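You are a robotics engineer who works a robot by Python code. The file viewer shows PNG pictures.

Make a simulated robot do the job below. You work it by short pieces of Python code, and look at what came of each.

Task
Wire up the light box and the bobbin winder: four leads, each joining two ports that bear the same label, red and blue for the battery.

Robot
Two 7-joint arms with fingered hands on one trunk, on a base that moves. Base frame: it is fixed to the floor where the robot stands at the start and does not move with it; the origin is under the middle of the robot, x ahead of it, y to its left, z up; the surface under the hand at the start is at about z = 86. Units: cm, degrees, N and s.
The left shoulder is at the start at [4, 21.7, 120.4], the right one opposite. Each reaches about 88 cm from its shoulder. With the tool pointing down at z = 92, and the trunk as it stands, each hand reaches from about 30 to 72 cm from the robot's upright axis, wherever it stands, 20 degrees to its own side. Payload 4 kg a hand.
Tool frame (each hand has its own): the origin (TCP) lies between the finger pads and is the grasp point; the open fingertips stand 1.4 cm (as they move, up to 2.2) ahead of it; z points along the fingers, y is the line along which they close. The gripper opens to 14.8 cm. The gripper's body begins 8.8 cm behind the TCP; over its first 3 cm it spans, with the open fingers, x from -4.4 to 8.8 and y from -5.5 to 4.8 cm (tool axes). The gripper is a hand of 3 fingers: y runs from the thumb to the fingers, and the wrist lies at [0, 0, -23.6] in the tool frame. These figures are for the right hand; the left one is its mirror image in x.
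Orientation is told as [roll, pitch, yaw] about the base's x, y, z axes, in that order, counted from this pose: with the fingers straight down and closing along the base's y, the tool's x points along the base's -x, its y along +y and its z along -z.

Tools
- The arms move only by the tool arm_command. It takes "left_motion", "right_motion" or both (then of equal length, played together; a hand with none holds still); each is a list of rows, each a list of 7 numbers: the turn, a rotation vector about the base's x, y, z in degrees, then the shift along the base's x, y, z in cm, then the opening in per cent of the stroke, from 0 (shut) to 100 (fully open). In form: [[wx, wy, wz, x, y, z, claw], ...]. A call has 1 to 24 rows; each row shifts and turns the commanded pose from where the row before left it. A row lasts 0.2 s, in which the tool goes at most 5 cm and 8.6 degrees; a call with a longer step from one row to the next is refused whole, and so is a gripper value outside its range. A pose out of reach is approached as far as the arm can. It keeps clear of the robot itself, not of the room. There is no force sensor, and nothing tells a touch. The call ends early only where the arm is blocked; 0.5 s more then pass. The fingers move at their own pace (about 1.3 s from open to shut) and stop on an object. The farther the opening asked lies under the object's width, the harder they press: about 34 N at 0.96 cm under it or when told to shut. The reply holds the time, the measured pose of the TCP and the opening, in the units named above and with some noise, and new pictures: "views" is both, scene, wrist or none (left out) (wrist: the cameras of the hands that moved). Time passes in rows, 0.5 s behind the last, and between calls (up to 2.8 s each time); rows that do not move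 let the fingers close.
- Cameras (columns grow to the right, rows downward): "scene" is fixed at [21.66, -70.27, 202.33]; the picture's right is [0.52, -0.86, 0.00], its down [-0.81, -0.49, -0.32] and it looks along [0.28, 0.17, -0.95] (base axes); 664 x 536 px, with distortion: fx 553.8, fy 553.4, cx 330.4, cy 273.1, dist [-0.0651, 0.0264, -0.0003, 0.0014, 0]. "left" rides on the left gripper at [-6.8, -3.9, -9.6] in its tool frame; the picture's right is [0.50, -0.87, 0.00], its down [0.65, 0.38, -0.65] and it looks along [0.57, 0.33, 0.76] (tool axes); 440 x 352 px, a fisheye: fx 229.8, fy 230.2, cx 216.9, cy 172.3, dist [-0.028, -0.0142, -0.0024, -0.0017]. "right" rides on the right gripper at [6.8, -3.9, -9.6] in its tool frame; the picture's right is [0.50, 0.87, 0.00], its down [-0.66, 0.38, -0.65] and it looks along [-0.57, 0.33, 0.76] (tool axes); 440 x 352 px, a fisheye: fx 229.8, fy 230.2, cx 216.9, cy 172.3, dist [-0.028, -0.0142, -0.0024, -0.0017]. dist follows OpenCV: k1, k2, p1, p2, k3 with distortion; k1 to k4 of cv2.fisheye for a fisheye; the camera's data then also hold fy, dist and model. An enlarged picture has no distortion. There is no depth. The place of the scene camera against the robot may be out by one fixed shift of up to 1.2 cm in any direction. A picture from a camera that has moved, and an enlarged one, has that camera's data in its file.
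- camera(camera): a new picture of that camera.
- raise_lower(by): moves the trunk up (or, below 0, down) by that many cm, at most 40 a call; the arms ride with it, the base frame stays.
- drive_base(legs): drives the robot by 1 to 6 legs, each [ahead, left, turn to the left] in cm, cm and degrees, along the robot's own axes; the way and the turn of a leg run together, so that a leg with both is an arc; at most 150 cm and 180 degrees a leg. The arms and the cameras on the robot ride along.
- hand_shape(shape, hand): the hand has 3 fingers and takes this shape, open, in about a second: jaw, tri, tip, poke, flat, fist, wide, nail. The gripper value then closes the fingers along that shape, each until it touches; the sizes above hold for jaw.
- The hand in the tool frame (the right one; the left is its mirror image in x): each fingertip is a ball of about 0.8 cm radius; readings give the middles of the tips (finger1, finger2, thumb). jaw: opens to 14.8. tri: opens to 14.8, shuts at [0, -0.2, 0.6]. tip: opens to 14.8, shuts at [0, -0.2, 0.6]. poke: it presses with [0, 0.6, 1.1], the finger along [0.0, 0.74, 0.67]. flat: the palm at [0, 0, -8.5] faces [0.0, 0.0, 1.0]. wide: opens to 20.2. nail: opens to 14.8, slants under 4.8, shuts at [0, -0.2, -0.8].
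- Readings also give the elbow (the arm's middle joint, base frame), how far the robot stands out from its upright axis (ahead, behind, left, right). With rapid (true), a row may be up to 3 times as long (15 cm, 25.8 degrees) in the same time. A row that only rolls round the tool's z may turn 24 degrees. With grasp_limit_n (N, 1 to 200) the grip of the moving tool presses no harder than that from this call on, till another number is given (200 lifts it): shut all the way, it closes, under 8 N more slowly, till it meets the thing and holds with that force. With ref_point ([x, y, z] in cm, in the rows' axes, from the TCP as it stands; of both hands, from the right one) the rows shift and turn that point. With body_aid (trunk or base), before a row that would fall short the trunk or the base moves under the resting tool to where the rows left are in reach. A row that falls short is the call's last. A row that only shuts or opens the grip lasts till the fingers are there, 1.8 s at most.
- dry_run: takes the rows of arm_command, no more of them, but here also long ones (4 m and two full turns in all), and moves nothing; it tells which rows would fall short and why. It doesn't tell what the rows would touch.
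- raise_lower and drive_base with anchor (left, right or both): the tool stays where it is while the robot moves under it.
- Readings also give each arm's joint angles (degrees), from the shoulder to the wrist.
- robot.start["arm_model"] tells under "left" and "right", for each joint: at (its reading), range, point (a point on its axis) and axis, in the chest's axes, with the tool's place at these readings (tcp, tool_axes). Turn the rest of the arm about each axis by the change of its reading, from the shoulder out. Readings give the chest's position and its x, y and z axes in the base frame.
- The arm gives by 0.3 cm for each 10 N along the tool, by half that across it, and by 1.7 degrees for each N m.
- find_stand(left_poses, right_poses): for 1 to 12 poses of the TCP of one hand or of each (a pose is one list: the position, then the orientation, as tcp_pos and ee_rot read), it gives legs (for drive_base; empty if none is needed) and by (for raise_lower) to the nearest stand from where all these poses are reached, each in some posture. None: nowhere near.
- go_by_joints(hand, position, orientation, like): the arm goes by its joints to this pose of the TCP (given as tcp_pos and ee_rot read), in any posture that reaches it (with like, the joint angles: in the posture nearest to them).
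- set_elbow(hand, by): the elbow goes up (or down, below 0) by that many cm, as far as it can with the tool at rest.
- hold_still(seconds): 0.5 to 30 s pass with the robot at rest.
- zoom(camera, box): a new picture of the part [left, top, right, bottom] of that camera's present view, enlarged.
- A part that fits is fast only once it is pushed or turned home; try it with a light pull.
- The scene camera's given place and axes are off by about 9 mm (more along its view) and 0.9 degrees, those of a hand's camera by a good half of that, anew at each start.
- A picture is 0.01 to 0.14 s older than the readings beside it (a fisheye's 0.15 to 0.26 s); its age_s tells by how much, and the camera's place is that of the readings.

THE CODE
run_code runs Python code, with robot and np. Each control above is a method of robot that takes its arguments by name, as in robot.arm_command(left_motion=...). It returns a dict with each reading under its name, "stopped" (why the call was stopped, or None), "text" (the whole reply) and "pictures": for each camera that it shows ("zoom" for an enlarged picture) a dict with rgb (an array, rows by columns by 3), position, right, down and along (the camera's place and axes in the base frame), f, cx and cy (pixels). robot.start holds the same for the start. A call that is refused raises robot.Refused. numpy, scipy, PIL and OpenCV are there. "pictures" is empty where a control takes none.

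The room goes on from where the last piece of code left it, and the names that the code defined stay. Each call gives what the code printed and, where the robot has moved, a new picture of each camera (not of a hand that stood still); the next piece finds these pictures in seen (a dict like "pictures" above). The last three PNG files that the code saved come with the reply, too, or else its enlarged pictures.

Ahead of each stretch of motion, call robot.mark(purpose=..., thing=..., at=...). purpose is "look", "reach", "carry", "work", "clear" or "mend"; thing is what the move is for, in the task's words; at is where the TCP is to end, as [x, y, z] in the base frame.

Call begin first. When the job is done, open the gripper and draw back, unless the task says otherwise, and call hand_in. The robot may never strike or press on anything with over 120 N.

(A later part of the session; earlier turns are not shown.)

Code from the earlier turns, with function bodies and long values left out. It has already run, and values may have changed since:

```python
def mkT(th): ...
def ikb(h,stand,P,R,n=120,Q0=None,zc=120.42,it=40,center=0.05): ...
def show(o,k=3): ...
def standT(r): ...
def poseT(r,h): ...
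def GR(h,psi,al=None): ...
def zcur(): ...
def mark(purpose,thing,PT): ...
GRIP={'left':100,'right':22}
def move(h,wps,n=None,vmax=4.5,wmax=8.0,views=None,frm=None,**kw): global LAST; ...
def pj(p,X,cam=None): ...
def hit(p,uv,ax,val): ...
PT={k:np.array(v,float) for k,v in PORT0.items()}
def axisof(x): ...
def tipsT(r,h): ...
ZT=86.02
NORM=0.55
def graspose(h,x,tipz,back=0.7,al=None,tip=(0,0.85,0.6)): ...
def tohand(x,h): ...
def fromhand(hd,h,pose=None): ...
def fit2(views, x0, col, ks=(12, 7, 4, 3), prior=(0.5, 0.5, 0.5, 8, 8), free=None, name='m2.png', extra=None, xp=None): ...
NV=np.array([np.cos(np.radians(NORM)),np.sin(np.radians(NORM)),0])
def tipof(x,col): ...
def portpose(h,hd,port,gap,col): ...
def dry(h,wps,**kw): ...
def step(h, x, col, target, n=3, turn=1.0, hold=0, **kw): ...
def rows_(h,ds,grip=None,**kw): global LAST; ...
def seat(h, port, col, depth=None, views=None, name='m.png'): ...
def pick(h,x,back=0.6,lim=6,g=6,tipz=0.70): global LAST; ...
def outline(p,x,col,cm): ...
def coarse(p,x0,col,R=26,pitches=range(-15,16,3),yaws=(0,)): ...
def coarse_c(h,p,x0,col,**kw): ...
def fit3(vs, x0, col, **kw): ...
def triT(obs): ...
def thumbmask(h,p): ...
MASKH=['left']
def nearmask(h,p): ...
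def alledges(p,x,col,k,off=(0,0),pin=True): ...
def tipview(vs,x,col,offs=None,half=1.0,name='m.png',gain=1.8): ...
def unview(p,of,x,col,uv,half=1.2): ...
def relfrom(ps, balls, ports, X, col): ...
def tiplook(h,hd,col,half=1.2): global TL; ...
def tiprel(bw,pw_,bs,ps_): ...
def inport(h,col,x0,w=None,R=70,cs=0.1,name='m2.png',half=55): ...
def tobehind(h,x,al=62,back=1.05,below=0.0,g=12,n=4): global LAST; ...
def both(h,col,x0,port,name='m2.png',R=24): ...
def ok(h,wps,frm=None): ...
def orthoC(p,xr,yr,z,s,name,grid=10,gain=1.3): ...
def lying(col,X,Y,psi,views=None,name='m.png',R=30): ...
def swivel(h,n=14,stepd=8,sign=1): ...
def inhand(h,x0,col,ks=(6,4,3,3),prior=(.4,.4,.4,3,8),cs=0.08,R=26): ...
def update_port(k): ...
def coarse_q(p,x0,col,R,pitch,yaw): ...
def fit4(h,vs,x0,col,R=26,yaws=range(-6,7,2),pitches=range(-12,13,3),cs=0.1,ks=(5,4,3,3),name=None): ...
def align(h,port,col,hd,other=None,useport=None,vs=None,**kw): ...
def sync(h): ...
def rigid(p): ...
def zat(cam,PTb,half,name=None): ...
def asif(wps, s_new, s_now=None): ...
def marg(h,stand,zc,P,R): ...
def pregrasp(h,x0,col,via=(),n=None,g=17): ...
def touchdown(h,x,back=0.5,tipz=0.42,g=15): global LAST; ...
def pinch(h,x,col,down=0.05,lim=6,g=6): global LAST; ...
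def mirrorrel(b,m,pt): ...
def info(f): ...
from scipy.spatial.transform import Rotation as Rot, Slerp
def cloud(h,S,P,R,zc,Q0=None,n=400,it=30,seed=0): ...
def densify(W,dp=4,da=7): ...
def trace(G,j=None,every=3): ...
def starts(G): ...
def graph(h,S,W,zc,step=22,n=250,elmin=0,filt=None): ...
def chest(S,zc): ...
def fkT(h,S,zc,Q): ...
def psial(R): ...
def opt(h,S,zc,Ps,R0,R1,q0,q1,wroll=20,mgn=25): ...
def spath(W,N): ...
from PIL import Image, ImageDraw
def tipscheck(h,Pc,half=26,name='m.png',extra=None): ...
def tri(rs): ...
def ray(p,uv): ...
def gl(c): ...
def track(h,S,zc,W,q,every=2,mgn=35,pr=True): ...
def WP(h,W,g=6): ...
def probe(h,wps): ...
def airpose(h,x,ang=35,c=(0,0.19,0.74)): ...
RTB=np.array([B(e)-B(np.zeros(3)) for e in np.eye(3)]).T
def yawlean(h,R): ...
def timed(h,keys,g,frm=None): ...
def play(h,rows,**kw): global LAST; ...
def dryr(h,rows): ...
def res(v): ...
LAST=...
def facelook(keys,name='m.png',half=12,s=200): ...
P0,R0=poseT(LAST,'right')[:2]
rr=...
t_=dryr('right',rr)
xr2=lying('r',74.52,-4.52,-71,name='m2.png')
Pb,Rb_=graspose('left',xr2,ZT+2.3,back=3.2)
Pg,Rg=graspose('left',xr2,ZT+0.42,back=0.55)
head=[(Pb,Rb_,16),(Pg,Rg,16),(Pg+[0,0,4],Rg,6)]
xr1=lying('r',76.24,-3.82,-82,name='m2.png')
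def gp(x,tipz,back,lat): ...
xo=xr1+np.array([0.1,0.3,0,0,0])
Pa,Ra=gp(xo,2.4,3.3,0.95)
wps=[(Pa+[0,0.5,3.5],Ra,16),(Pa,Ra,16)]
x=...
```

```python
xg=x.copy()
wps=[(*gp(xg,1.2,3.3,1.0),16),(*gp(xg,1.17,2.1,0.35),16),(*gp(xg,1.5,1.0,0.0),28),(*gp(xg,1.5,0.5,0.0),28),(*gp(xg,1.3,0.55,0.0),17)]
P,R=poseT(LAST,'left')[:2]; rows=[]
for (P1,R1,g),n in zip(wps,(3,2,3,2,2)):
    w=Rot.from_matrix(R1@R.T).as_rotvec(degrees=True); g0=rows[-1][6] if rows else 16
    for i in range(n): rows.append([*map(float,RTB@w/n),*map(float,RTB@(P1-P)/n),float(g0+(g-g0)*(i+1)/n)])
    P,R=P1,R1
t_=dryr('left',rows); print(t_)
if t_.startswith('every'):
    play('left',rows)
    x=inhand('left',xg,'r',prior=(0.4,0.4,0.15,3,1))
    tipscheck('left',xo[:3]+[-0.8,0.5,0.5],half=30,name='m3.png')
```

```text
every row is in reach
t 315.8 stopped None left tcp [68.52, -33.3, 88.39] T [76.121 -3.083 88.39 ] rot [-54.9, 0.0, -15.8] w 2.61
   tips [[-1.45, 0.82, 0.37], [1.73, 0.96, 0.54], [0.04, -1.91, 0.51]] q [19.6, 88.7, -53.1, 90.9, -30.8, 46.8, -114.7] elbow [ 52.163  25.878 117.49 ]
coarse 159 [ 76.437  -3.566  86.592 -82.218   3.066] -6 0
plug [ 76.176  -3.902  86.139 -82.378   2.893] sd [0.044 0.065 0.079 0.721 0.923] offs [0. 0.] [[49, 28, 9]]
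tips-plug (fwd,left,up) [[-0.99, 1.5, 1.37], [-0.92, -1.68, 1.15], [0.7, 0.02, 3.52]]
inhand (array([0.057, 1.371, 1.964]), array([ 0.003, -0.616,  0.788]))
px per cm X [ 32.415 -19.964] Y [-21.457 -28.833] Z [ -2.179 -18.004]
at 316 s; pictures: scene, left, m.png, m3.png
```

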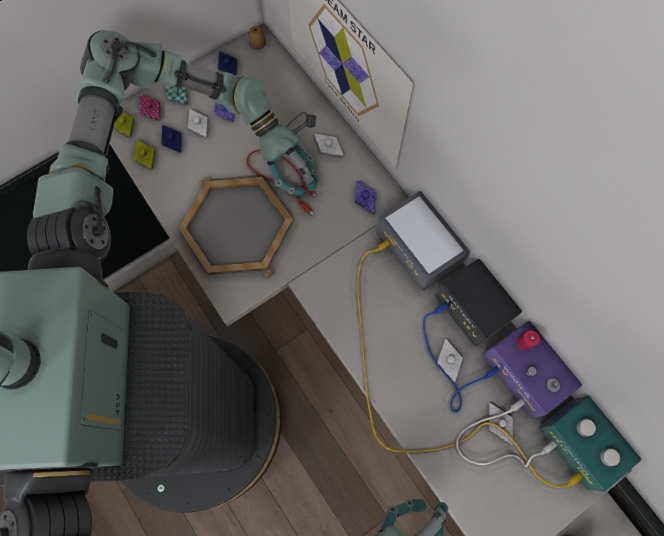

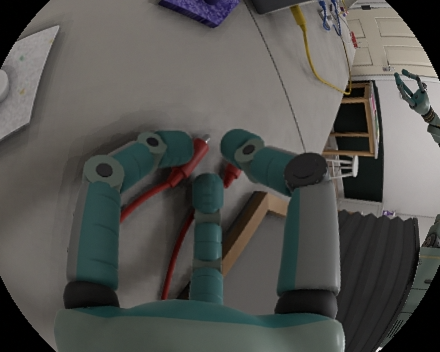

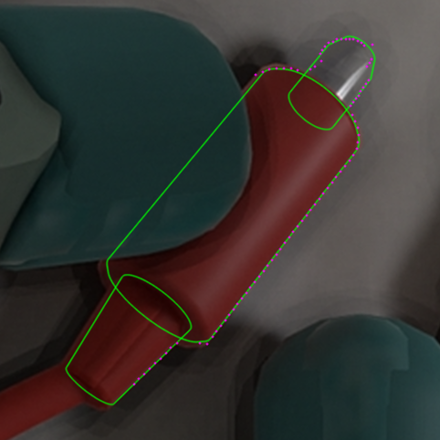

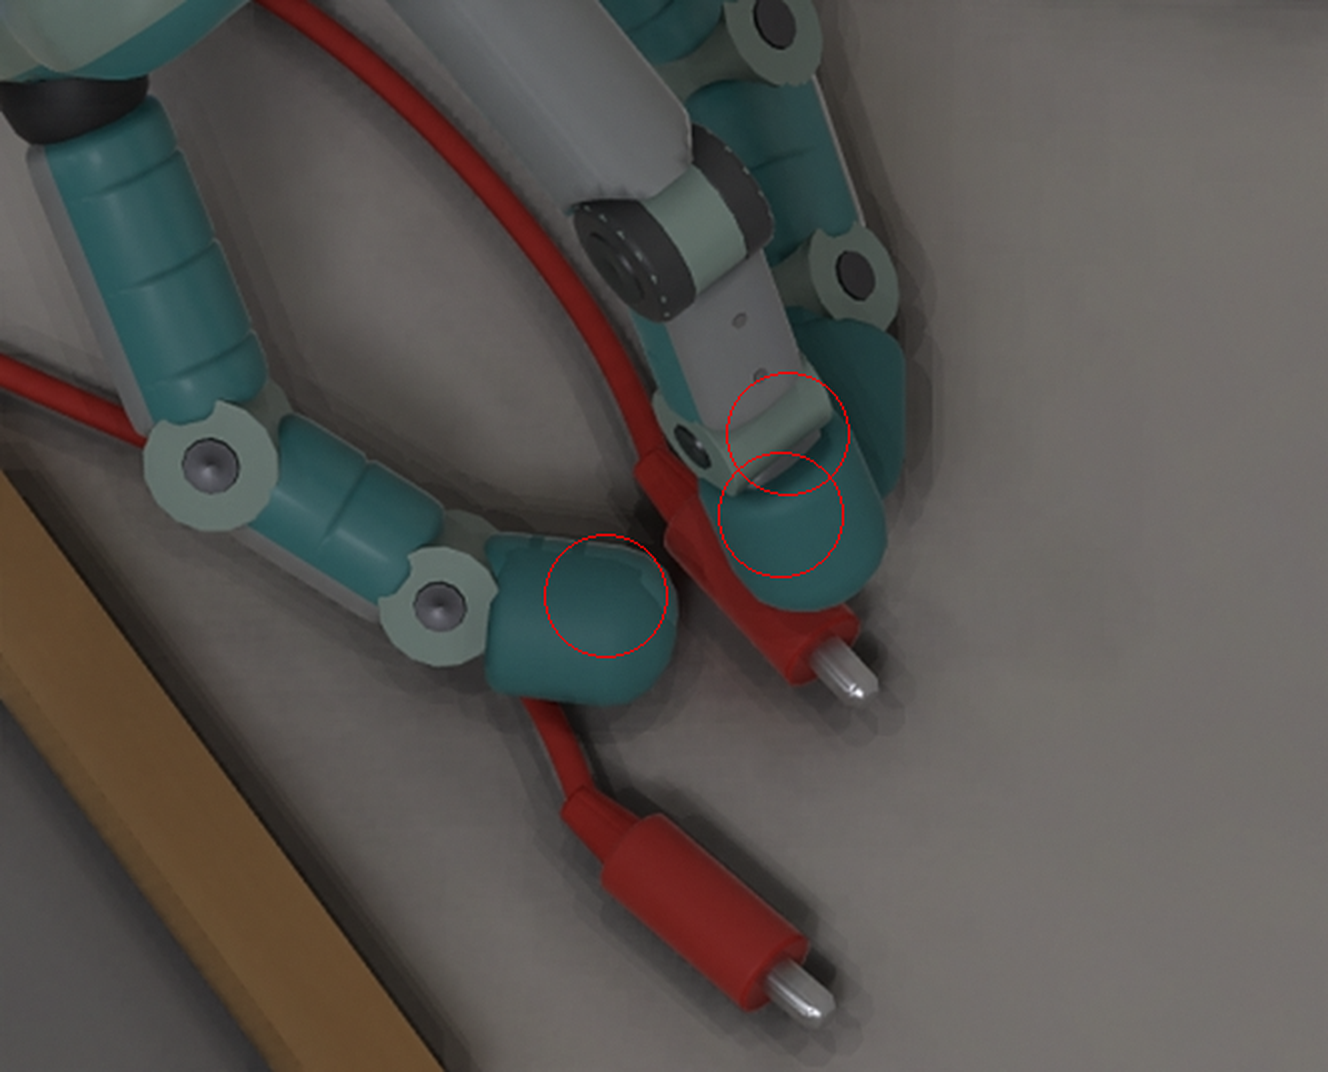

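```python
def seq(h,wps,ns):
    P,R=poseT(LAST,h)[:2]; rows=[]; g0=GRIP[h]
    for (P1,R1,g),n in zip(wps,ns):
        w=Rot.from_matrix(R1@R.T).as_rotvec(degrees=True)
        for i in range(n): rows.append([*map(float,RTB@w/n),*map(float,RTB@(P1-P)/n),float(g0+(g-g0)*(i+1)/n)])
        P,R,g0=P1,R1,g
    return rows
MASKH[0]=None
xg=xg+np.array([0.0,0.1,0,0,0])
rows=seq('left',[(*gp(xg,0.92,0.55,0.0),17),(*gp(xg,1.5,0.3,0.0),36),(*gp(xg,1.5,0.3,0.0),36),(*gp(xg,2.4,0.4,0.0),36),(*gp(xg,2.0,0.55,0.0),17)],(1,3,1,2,3))
t_=dryr('left',rows); print(t_)
if t_.startswith('every'):
    play('left',rows)
    a=zat('left',xg[:3],62)
    y,_=coarse(a,xg,'r',R=22,pitches=(0,),yaws=(-2,0,2))
    y[:3]=hit(a,pj(a,y[:3])[0],2,ZT+0.6)
    x=fit2([a],y,'r',ks=(6,4,3),prior=(0.5,0.5,0.1,3,0.5),name='m.png')
    print('tips-plug',((tipsT(LAST,'left')-x[:3])@mkT(x[3])).round(2).tolist())
    tipscheck('left',xo[:3]+[-0.8,0.5,0.5],half=30,name='m3.png')
```

```text
every row is in reach
t 318.8 stopped None left tcp [68.81, -33.25, 88.91] T [76.367 -2.921 88.91 ] rot [-54.9, 0.0, -15.8] w 2.72
   tips [[-1.83, 1.03, 0.54], [1.93, 1.15, 0.62], [-0.01, -2.01, 0.42]] q [19.9, 89.1, -52.7, 90.6, -31.2, 47.6, -114.4] elbow [ 52.307  26.148 117.74 ]
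coarse 198 [ 76.501  -3.581  86.627 -84.218   0.066] -2 -6
plug [ 76.442  -3.642  86.555 -84.6    -0.035] sd [0.035 0.048 0.069 0.395 0.479] offs [-0.  0.] [[74, 29, 16]]
tips-plug [[-0.95, 1.81, 1.2], [-0.8, -1.94, 1.06], [0.77, 0.07, 3.76]]
px per cm X [ 32.415 -19.964] Y [-21.457 -28.833] Z [ -2.179 -18.004]
at 319 s; pictures: scene, left, m.png, m3.png
```

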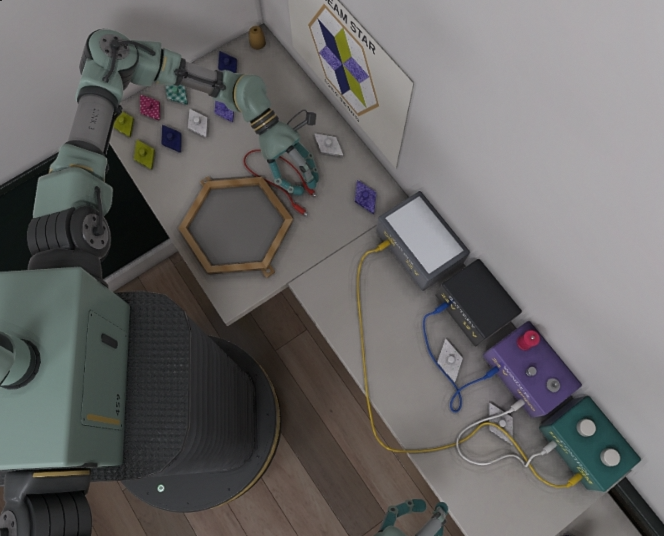

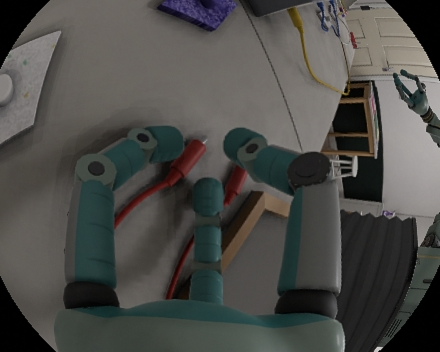

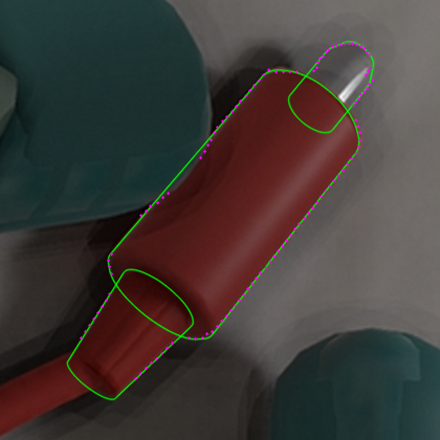

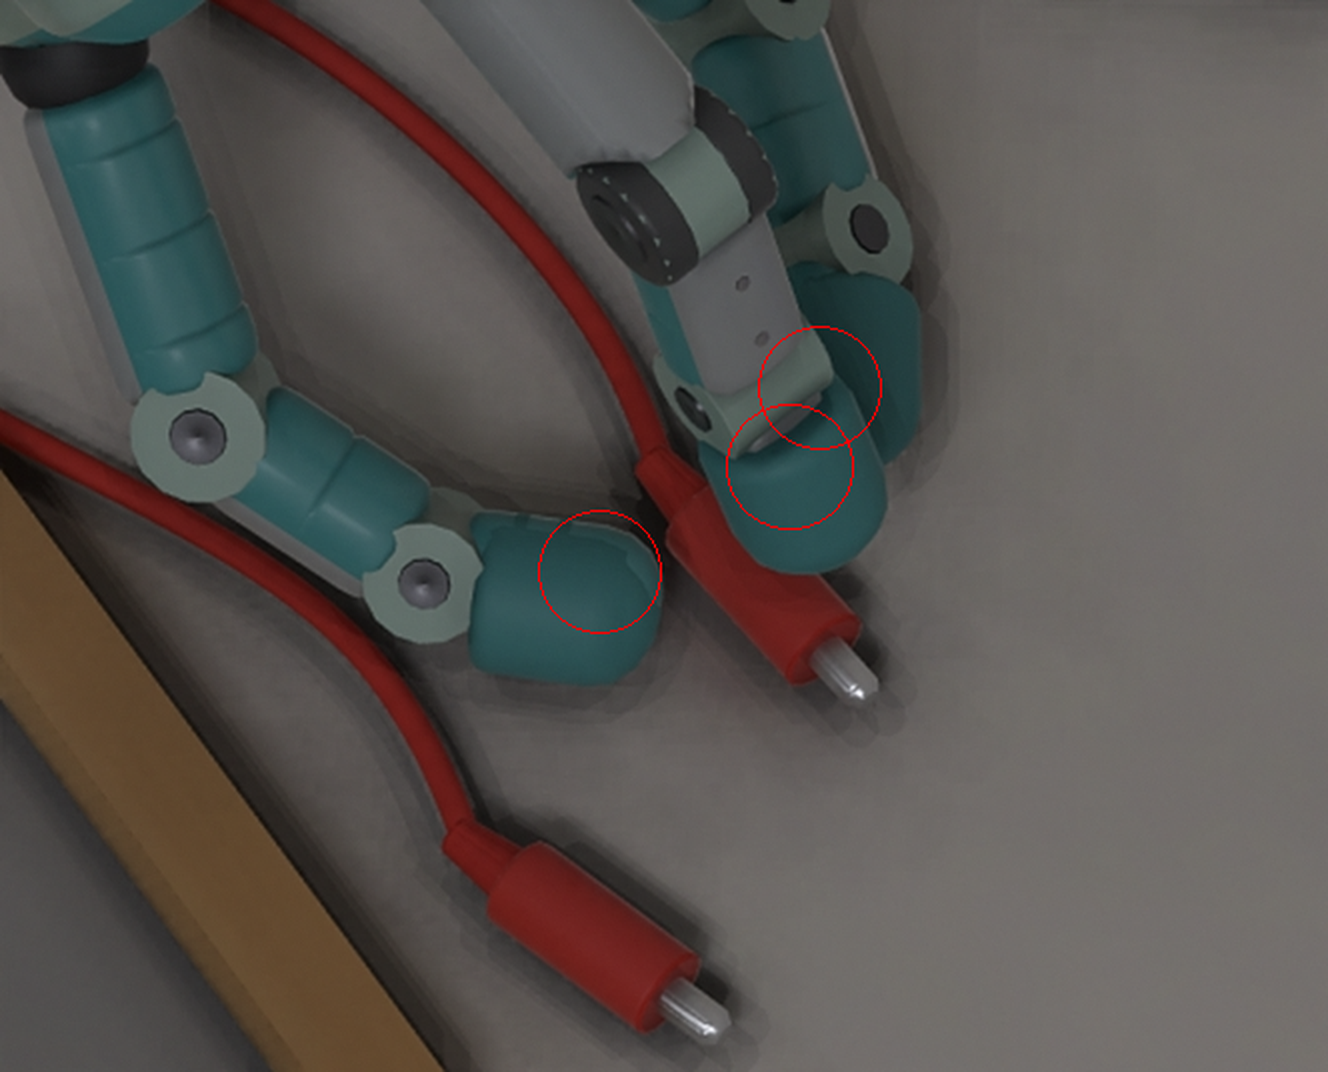

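```python
dfl=touchdown('left',x,back=0.55)
a=zat('left',x[:3],70); Image.fromarray(a['rgb']).save('s.png')
```

```text
t 320.3 stopped None left tcp [68.81, -33.47, 87.86] T [76.455 -3.123 87.86 ] rot [-55.3, -0.1, -18.3] w 2.22
   tips [[-1.62, 0.72, 0.44], [1.71, 0.65, 0.41], [-0.02, -1.9, 0.59]] q [20.3, 86.2, -52.2, 87.0, -34.7, 51.8, -116.3] elbow [ 52.783  25.581 116.43 ]
aim [76.387 -3.062 87.375]
[[78.065 -2.925 87.02 ]
 [74.75  -3.248 87.089]
 [76.617 -4.681 89.086]]
give of the low tips [0.235 0.305]
at 320 s; pictures: scene, left, s.png
```

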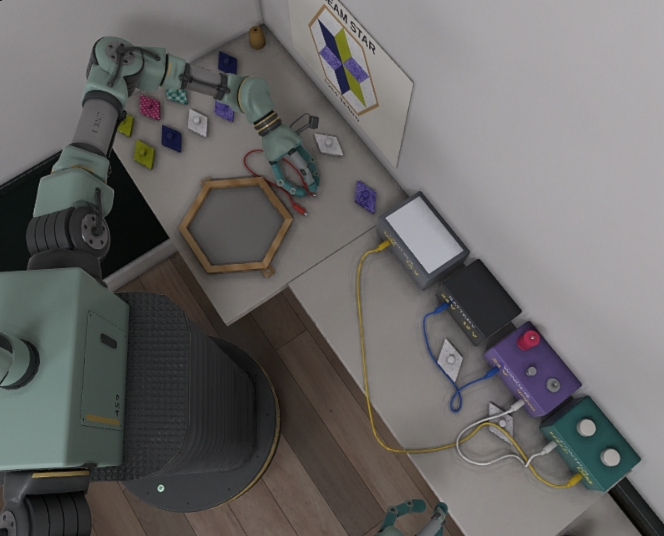

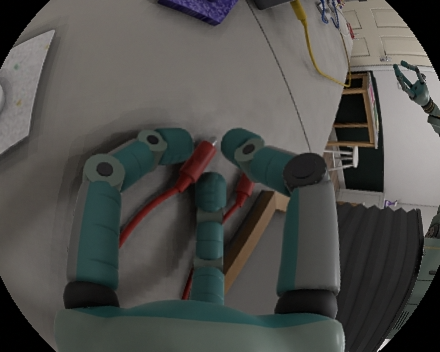

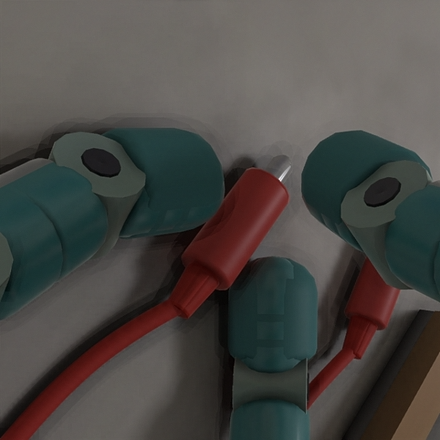

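```python
x=pinch('left',x,'r',down=0.08)
```

```text
t 325.9 stopped None left tcp [68.96, -33.45, 87.51] T [76.584 -3.044 87.51 ] rot [-55.2, -0.1, -18.3] w 1.52
   tips [[-1.23, 0.42, 0.39], [1.14, 0.4, 0.44], [0.03, -0.94, 0.27]] q [20.3, 85.9, -52.3, 86.9, -34.8, 51.7, -116.4] elbow [ 52.441  25.715 115.95 ]
coarse 125 [ 76.648  -3.6    86.552 -84.6    -0.035] -14 -8
plug [ 76.684  -3.573  86.617 -84.816  -0.924] sd [0.051 0.054 0.083 0.892 1.258] offs [-0. -0.] [[27, 22, 16]]
tips-plug (fwd,left,up) [[-0.46, 1.18, 0.33], [-0.4, -1.19, 0.31], [0.22, -0.08, 1.51]]
inhand (array([-0.049,  0.427,  0.95 ]), array([ 0.002, -0.557,  0.83 ]))
at 326 s; pictures: scene, left, m.png
```

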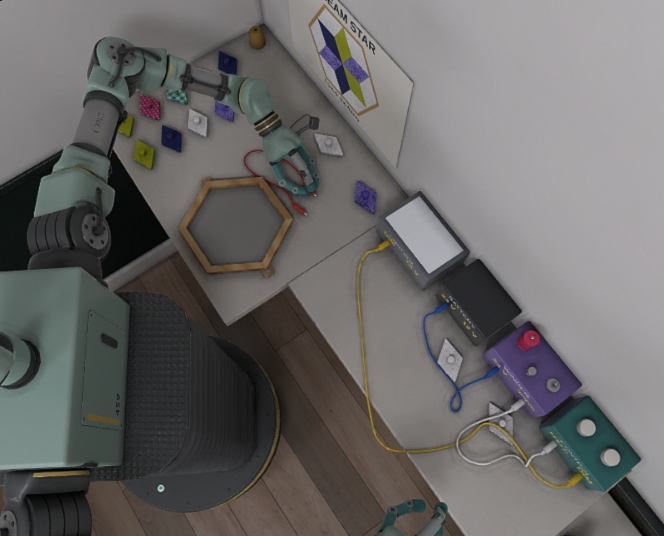

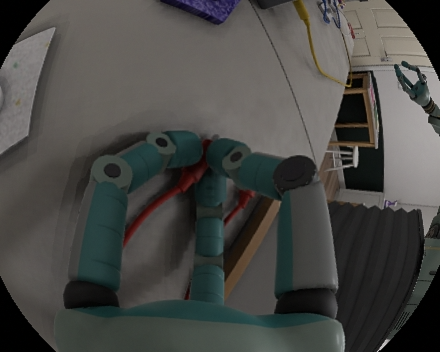

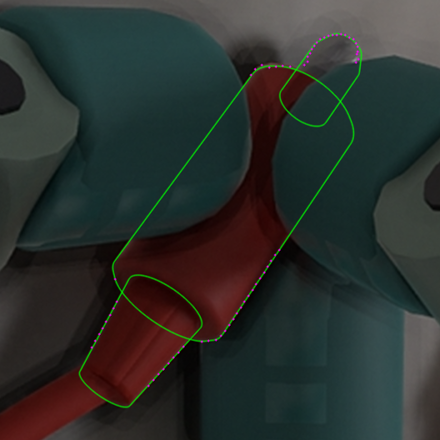

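```python
HD=tohand(x,'left')
P0,R0=poseT(LAST,'left')[:2]
P2,R2_=portpose('left',HD,PT['B12'],1.4,'r'); ps2,al2=yawlean('left',R2_); print(P2,ps2,al2)
for a in (62,70):
    k1=[(4,76.5,-5,92,-86,57),(9,76,-18,95,-88,a),(16,75.5,-38,95,-86,a),(24,71.5,-56.5,95,-68,a)]
    k2=[(6,73,-54.5,94.5,-38,a-2),(13,76.5,-51,92,-6,al2+2),(19,*P2,ps2,al2)]
    ra=timed('left',k1,6); print(dryr('left',ra))
    print(probe('left',WP('left',[k[1:] for k in k1+k2]+[(82.8,-50.3,89.3,0.5,62)])))
```

```text
[ 80.307 -50.376  89.95 ] 0.6679923026733547 56.12422121462627
rows 24 max step 3.22 max turn 3.22
every row is in reach
['every row is in reach', 'every row is in reach', 'every row is in reach']
rows 24 max step 3.22 max turn 3.7
every row is in reach
['every row is in reach', 'every row is in reach', 'every row is in reach']
at 329 s; pictures: scene
```

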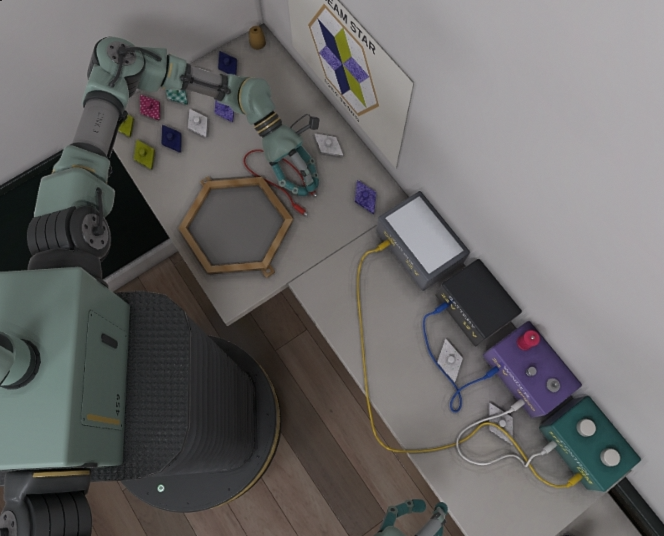

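```python
S=standT(LAST); q0=np.array(LAST['left_joint angles'])
for a in (62,72,80,86):
    W_=[(*P0,-84.8,55),(76.5,-5,92,-86,57),(76,-18,95,-88,(a+60)/2),(75.5,-38,95,-86,a),(71.5,-56.5,95,-68,a),(73,-54.5,94.5,-38,a-4),(76.5,-51,92,-6,60),(*P2,ps2,al2)]
    print('lean',a); out=track('left',S,zcur(),W_,q0,every=5,mgn=25); print('min margin',min(o[1] for o in out))
```

```text
lean 62
[77, -3, 88, -85, 55] [21, 85, -52, 85, -37, 54, -116] 56 [53, 25, 115] e0.0
[76, -13, 94, -87, 59] [32, 81, -50, 96, -50, 49, -93] 48 [54, 24, 114] e0.0
[76, -27, 95, -87, 61] [47, 67, -59, 101, -74, 39, -61] 42 [59, 17, 110] e0.0
[75, -41, 95, -83, 62] [57, 49, -67, 99, -107, 34, -23] 44 [63, 6, 107] e0.0
[72, -54, 95, -71, 62] [54, 26, -61, 96, -159, 52, 13] 5 [62, -7, 101] e0.0
[72, -55, 95, -48, 59] [101, 9, -130, 95, -173, 58, 100] -8 [64, -19, 125] e0.5
[74, -53, 93, -24, 59] [104, -5, -143, 90, -161, 73, 116] 2 [59, -27, 127] e0.0
[78, -51, 91, -3, 58] [95, -7, -137, 72, -152, 86, 104] 9 [58, -28, 121] e0.0
[80, -50, 90, 1, 56] [92, -7, -135, 64, -150, 84, 100] 11 [59, -28, 119] e0.0
min margin -9.888933642344142
lean 72
[77, -3, 88, -85, 55] [21, 85, -52, 85, -37, 54, -116] 56 [53, 25, 115] e0.0
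[76, -13, 94, -87, 62] [30, 81, -49, 95, -44, 48, -100] 49 [54, 24, 114] e0.0
[76, -27, 95, -87, 69] [42, 66, -57, 99, -57, 35, -77] 44 [58, 17, 109] e0.0
[75, -41, 95, -83, 72] [60, 51, -79, 97, -75, 12, -43] 46 [64, 7, 108] e0.0
[72, -54, 95, -71, 72] [88, 26, -122, 97, -14, -38, -48] 25 [67, -9, 117] e0.0
[72, -55, 95, -48, 69] [87, 16, -119, 98, 21, -72, -48] 27 [65, -16, 117] e0.0
[74, -53, 93, -24, 65] [83, 9, -111, 91, 46, -98, -40] 32 [63, -20, 114] e0.0
[78, -51, 91, -3, 58] [79, 3, -105, 72, 61, -107, -36] 25 [61, -23, 112] e0.0
[80, -50, 90, 1, 56] [78, 1, -105, 64, 62, -103, -39] 24 [60, -24, 112] e0.0
min margin 24.284086568973194
lean 80
[77, -3, 88, -85, 55] [21, 85, -52, 85, -37, 54, -116] 56 [53, 25, 115] e0.0
[76, -13, 94, -87, 65] [28, 81, -49, 94, -39, 49, -104] 50 [54, 24, 114] e0.0
[76, -27, 95, -87, 74] [37, 65, -53, 97, -45, 34, -91] 47 [58, 17, 107] e0.0
[75, -41, 95, -83, 80] [48, 49, -66, 95, -49, 13, -76] 49 [61, 8, 104] e0.0
[72, -54, 95, -71, 80] [66, 32, -94, 95, -19, -31, -71] 49 [65, -5, 107] e0.0
[72, -55, 95, -48, 77] [62, 21, -89, 97, 4, -70, -72] 44 [63, -11, 104] e0.0
[74, -53, 93, -24, 69] [56, 11, -76, 91, 20, -101, -69] 33 [59, -16, 100] e0.0
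[78, -51, 91, -3, 58] [55, 0, -63, 72, 28, -114, -63] 23 [56, -22, 100] e0.0
[80, -50, 90, 1, 56] [57, -1, -63, 64, 28, -110, -63] 21 [56, -23, 102] e0.0
min margin 21.871616593483864
lean 86
[77, -3, 88, -85, 55] [21, 85, -52, 85, -37, 54, -116] 56 [53, 25, 115] e0.0
[76, -13, 94, -87, 67] [27, 80, -48, 93, -36, 49, -108] 51 [54, 24, 113] e0.0
[76, -27, 95, -87, 79] [33, 64, -50, 95, -37, 36, -100] 48 [57, 17, 106] e0.0
[75, -41, 95, -83, 86] [40, 46, -55, 92, -38, 18, -94] 51 [59, 7, 100] e0.0
[72, -54, 95, -71, 86] [51, 30, -73, 92, -24, -22, -87] 51 [61, -4, 100] e0.0
[72, -55, 95, -48, 83] [46, 19, -69, 95, -11, -59, -88] 41 [58, -10, 96] e0.0
[74, -53, 93, -24, 73] [41, 5, -56, 91, -1, -90, -89] 27 [53, -17, 94] e0.0
[78, -51, 91, -3, 58] [46, -7, -43, 72, 6, -106, -81] 15 [51, -24, 97] e0.0
[80, -50, 90, 1, 56] [49, -8, -42, 64, 7, -105, -79] 15 [52, -25, 98] e0.0
min margin 15.183191064561356
at 329 s; pictures: none, as the robot has not moved
```

```python
a=78
k1=[(4,76.5,-5,92,-86,58),(9,76,-18,95.5,-88,70),(16,75.5,-38,96,-86,a),(24,71.5,-56.5,95.5,-68,a)]
k2=[(6,73,-54.5,94.5,-38,a-4),(13,76.5,-51,92,-6,al2+4),(19,*P2,ps2,al2)]
ra=timed('left',k1,6); t_=dryr('left',ra); print(t_)
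if t_.startswith('every'):
    mark('carry','red lead, first plug to the battery 12 V port',P2)
    play('left',ra)
    rb=timed('left',k2,6); t_=dryr('left',rb); print(t_)
    if t_.startswith('every') and LAST['left_grip_width']>1.2:
        play('left',rb)
        x,Pp,rel,vs=align('left','B12','r',HD,R=36)
```

```text
rows 24 max step 3.24 max turn 3.22
every row is in reach
t 336.5 stopped None left tcp [42.62, -80.51, 95.4] T [ 71.287 -56.713  95.4  ] rot [-77.6, 0.1, -1.5] w 1.53
   tips [[-1.23, 0.42, 0.39], [1.14, 0.4, 0.44], [0.03, -0.94, 0.27]] q [78.3, 24.7, -109.5, 95.3, -12.4, -43.9, -56.8] elbow [ 66.341 -10.247 112.45 ]
rows 19 max step 0.96 max turn 6.58
every row is in reach
t 340.7 stopped None left tcp [53.64, -78.3, 89.89] T [ 80.501 -50.276  89.89 ] rot [-56.7, 0.2, 66.9] w 1.53
   tips [[-1.23, 0.42, 0.39], [1.08, 0.38, 0.49], [0.03, -0.94, 0.27]] q [64.2, 2.0, -77.5, 66.3, 41.8, -112.3, -51.0] elbow [ 58.888 -22.114 104.95 ]
joint [133.0, 36.0] [ 81.084 -50.196  89.016   0.384   3.576]
plug [ 81.094 -50.22   88.959   0.132   2.148] sd [0.06  0.061 0.09  0.925 1.345] offs [ 0.     0.     0.006 -0.038] [[27, 19, 16], [0, 35, 0]]
  view left port [ 84.504 -50.21   89.319] score 0.65 used
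  view scene port [ 84.504 -50.283  89.064] score 0.56 used
port [ 84.841 -50.162  89.219] tip [ 83.34  -50.214  89.043] port-tip (ahead,left,up) [1.502 0.038 0.176] yaw err -0.4 pitch 2.1
inhand (array([-0.055,  0.452,  1.007]), array([ 0.007, -0.58 ,  0.815])) tips-plug [[-0.51, 1.17, 0.36], [-0.39, -1.14, 0.35], [0.15, -0.08, 1.57]]
at 341 s; pictures: scene, left, m.png, m2.png
```

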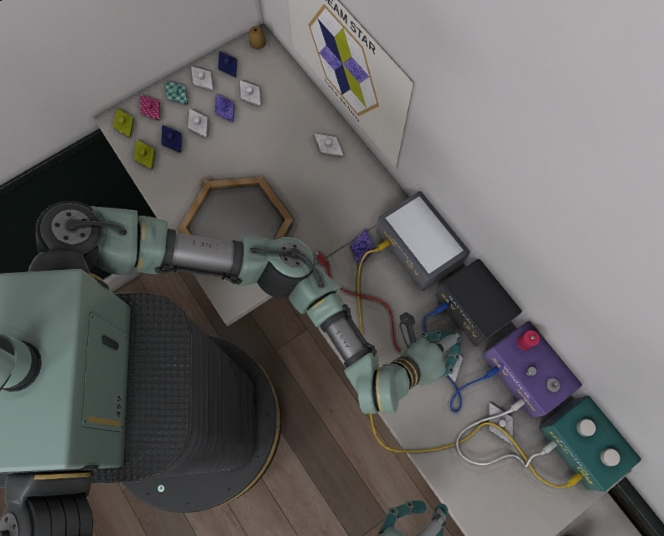

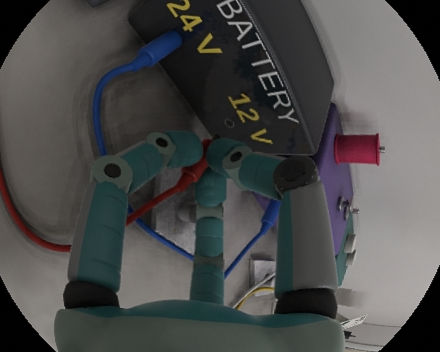

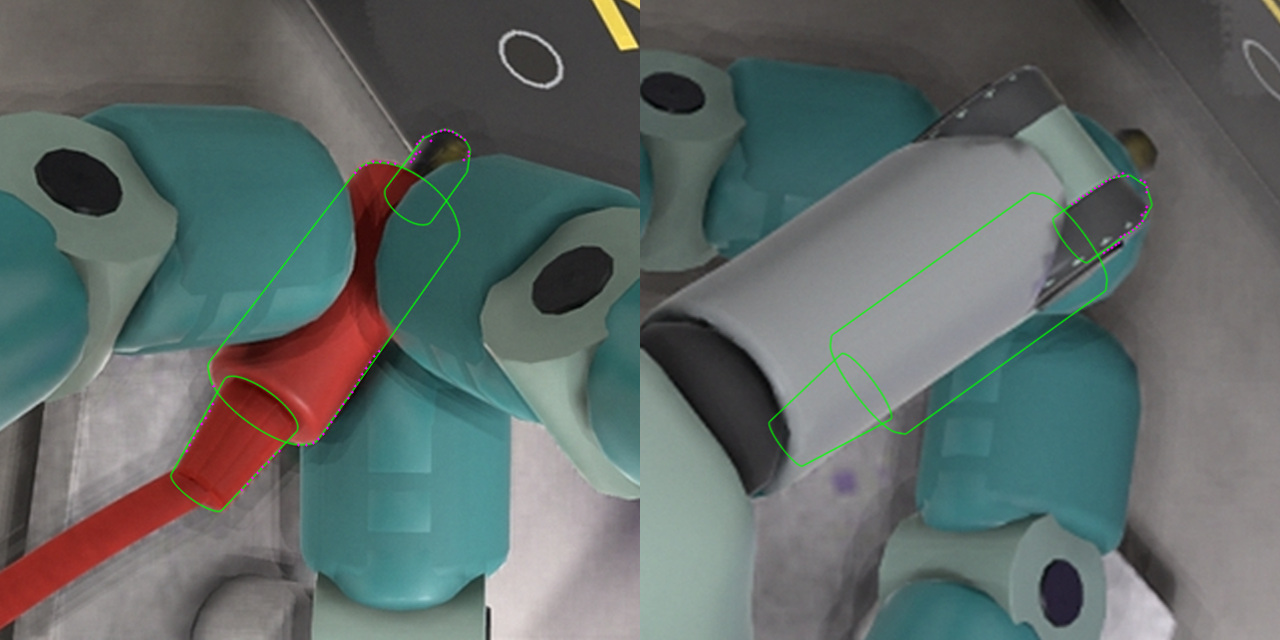

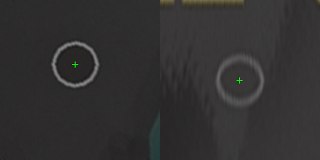

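```python
HD=tohand(x,'left')
x=tiplook('left',HD,'r',half=2.2)
```

```text
px/cm 136.51017601677083 scale 1.530612244897959
px/cm 136.37601039969366 scale 2.3076923076923075
at 343 s; pictures: m.png
```

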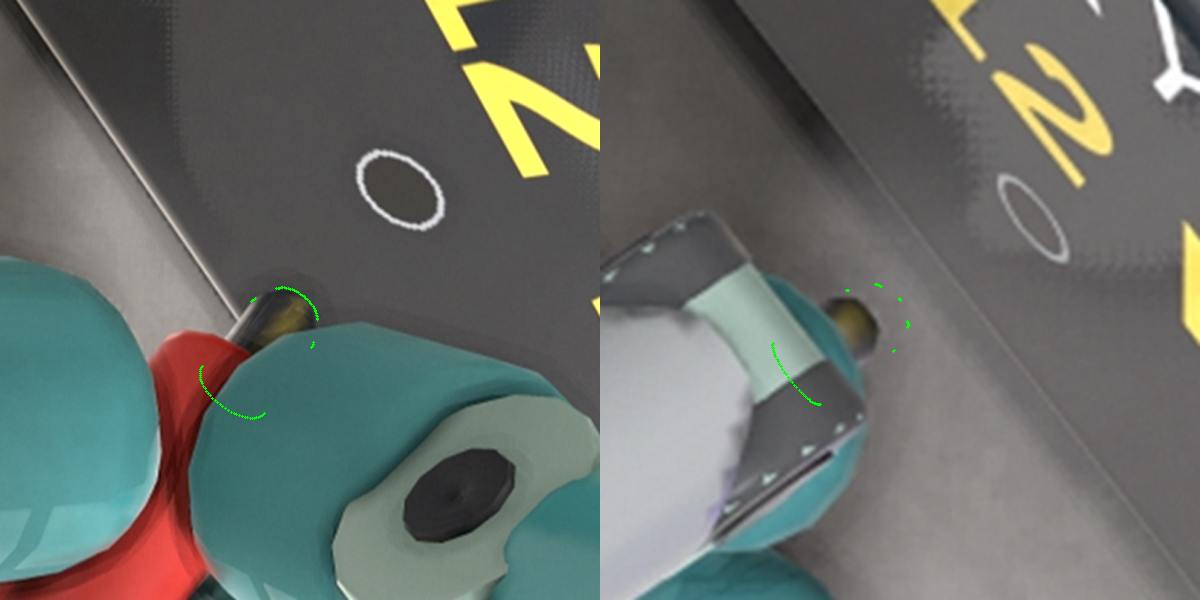

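```python
d=tiprel((282,324),(401,190),(243,334),(433,218))
tp=tipof(x,'r'); e1=np.array([-NV[1],NV[0],0])
mark('work','red lead: plug into the battery 12 V port',poseT(LAST,'left')[0]+np.array([2.2,0,0.2]))
if abs(d[1])<0.6 and abs(d[2])<0.6:
    step('left',x,'r',tp+NV*(d[0]-0.3)+e1*d[1]+np.array([0,0,d[2]]))
    x=tiplook('left',HD,'r')
```

```text
port-tip [ 0.615 -0.079  0.029] resid [ 0.004 -0.015 -0.005  0.016]
t 344.5 stopped None left tcp [53.8, -78.44, 90.06] T [ 80.704 -50.341  90.06 ] rot [-54.2, -0.1, 67.3] w 1.53
   tips [[-1.23, 0.42, 0.39], [1.08, 0.38, 0.49], [0.03, -0.94, 0.27]] q [65.5, 1.8, -77.3, 64.9, 44.8, -111.5, -52.0] elbow [ 59.117 -22.636 105.6  ]
   asked [ 0.35  -0.096  0.135] went [ 0.203 -0.064  0.17 ] turn [0.269 2.503 0.398]
px/cm 250.05602335782342 scale 2.803738317757009
px/cm 251.5363119265282 scale 4.25531914893617
at 345 s; pictures: scene, m.png
```

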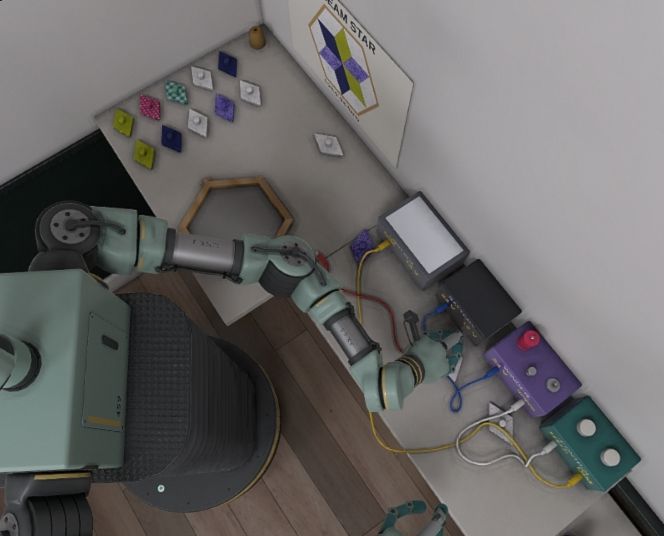

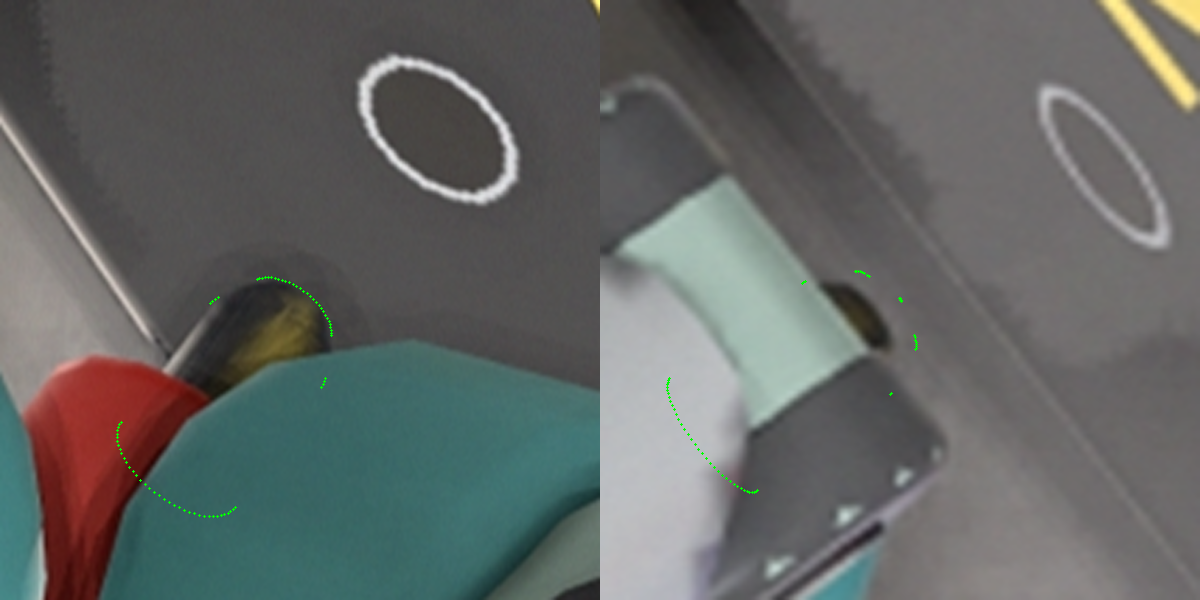

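```python
d=tiprel((264,346),(438,129),(222,350),(504,167))
if abs(d[1])<0.5 and abs(d[2])<0.5:
    a_=np.array([d[0]-0.3,d[1],d[2]])
    rows_('left',[tuple(a_*0.5),tuple(a_*0.5)])
    x=tiplook('left',HD,'r')
```

```text
port-tip [ 1.109 -0.075 -0.052] resid [ 0.006 -0.016 -0.006  0.016]
t 347.6 stopped None left tcp [54.6, -78.74, 89.96] T [ 81.557 -50.295  89.96 ] rot [-54.2, -0.1, 67.3] w 1.53
   tips [[-1.23, 0.42, 0.39], [1.08, 0.38, 0.49], [0.03, -0.94, 0.27]] q [66.1, 1.7, -77.7, 63.2, 44.4, -109.4, -53.2] elbow [ 59.402 -22.664 106.1  ]
   asked [ 0.809 -0.075 -0.052] went [ 0.854  0.037 -0.1  ] turn [0. 0. 0.]
px/cm 250.05602335782314 scale 2.803738317757009
px/cm 250.9834978317293 scale 4.25531914893617
at 348 s; pictures: scene, left, m.png
```

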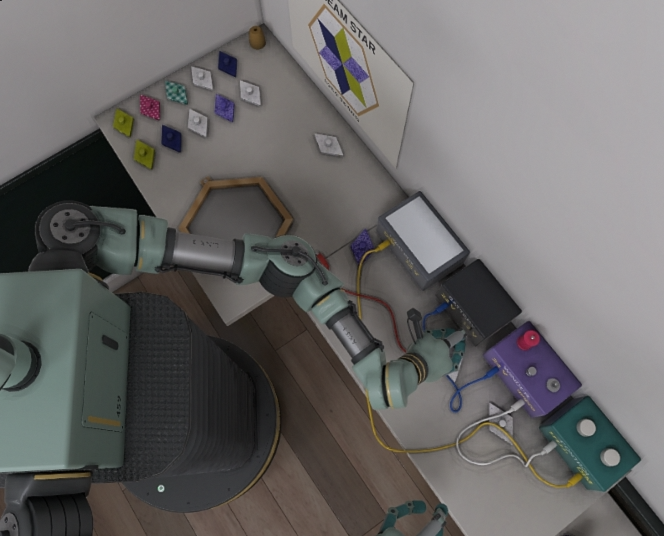

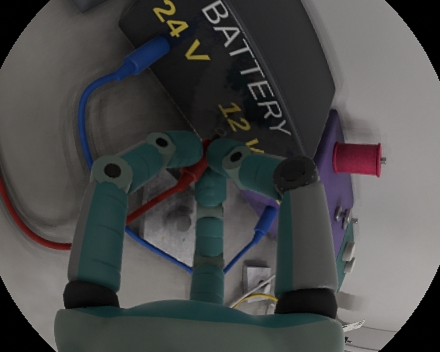

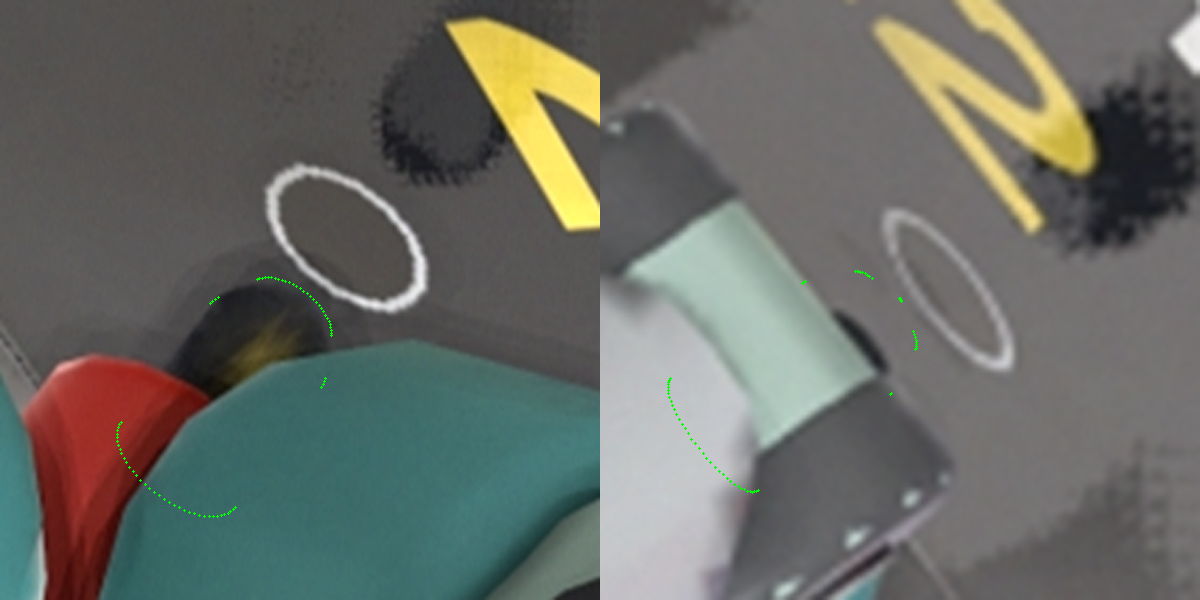

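```python
d=tiprel((262,350),(347,237),(220,378),(349,289))
if abs(d[1])<0.25 and abs(d[2])<0.25:
    rows_('left',[(0.05,d[1],d[2]+0.02),(0.15,0,0),(0.25,0,0),(0.25,0,0),(d[0]-0.05,0,0)])
    seat('left','B12','r',name='m2.png')
    x=inhand('left',fromhand(HD,'left'),'r')
```

```text
port-tip [ 0.384 -0.009 -0.002] resid [-0.004  0.01   0.004 -0.01 ]
t 351.5 stopped None left tcp [55.31, -79.32, 90.0] T [ 82.44  -50.543  90.   ] rot [-54.2, -0.1, 67.3] w 1.53
   tips [[-1.22, 0.59, 0.39], [1.08, 0.38, 0.49], [0.03, -0.94, 0.27]] q [67.0, 1.4, -78.2, 60.4, 43.8, -106.1, -55.1] elbow [ 59.331 -22.902 106.41 ]
   asked [ 1.034 -0.009  0.018] went [ 0.88  -0.256  0.04 ] turn [0. 0. 0.]
coarse 119 [ 82.75  -50.467  88.905   0.525  -0.354] -14 10
plug [ 82.743 -50.487  88.874   0.737  -1.19 ] sd [0.048 0.063 0.097 1.114 1.636] offs [-0.  0.] [[27, 18, 17]]
tips-plug (fwd,left,up) [[-0.34, 1.17, 0.42], [-0.13, -1.13, 0.53], [0.46, -0.08, 1.73]]
inhand (array([-0.049,  0.735,  0.905]), array([ 0.003, -0.568,  0.823]))
at 352 s; pictures: scene, left, m2.png, m.png
```

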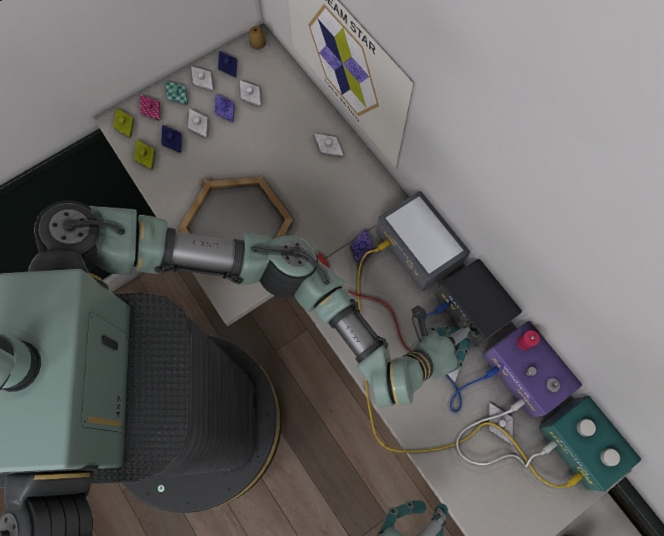

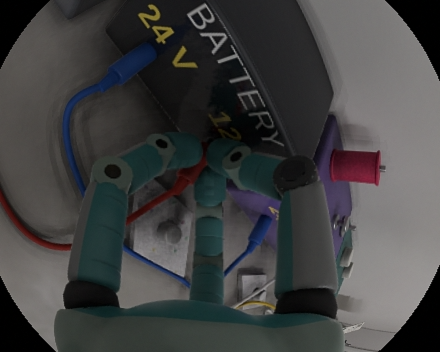

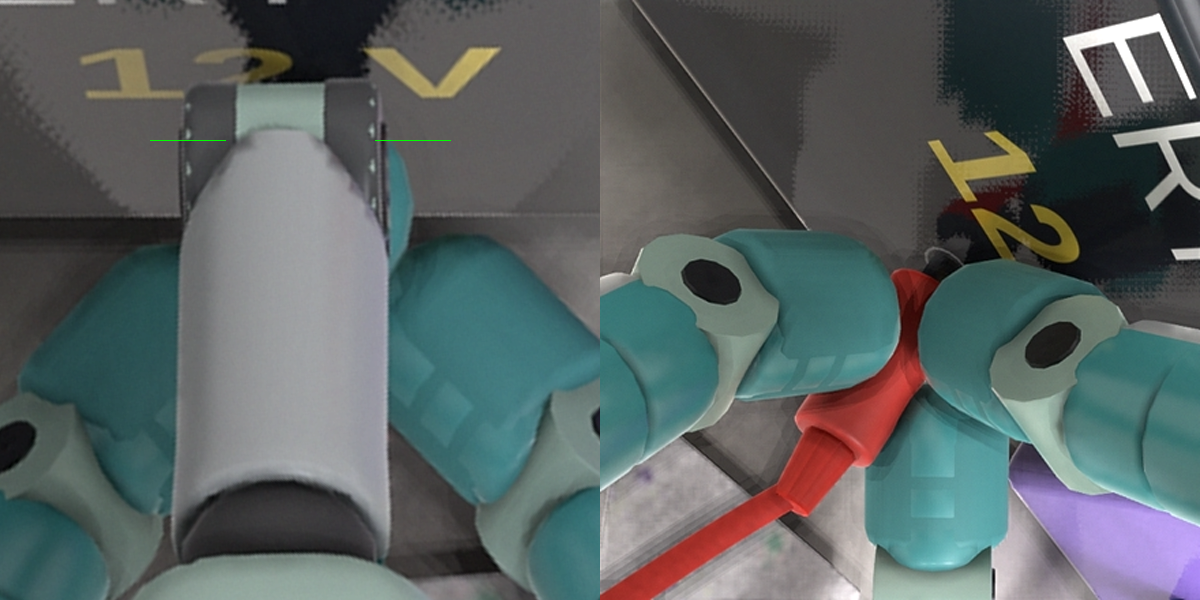

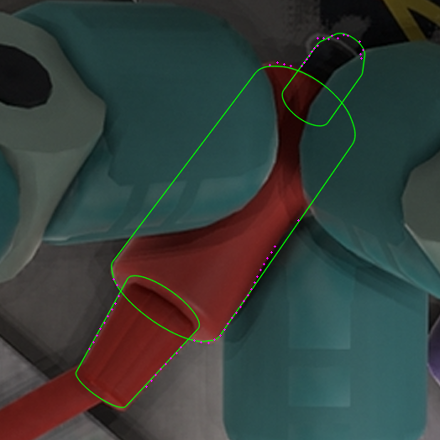

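```python
xs=x.copy(); hd=tohand(x,'left')
a=zat('left',tipof(x,'r')-axisof(x)*0.5,22)
im=(255*np.clip(a['rgb']/110.,0,1)**0.7).astype(np.uint8); im=Image.fromarray(im).resize((880,int(880*a['rgb'].shape[0]/a['rgb'].shape[1])),Image.LANCZOS); sc=880/a['rgb'].shape[1]; dr=ImageDraw.Draw(im)
for k_ in range(0,10):
    u=pj(a,x[:3]+axisof(x)*(1.3+0.1*k_))[0]*sc; dr.ellipse([u[0]-2,u[1]-2,u[0]+2,u[1]+2],fill=(0,255,0))
    if k_%3==0: dr.text((u[0]+6,u[1]),'%.1f'%(0.1*k_),fill=(0,255,0))
im.save('m.png')
```

```text
at 354 s; pictures: m.png
```

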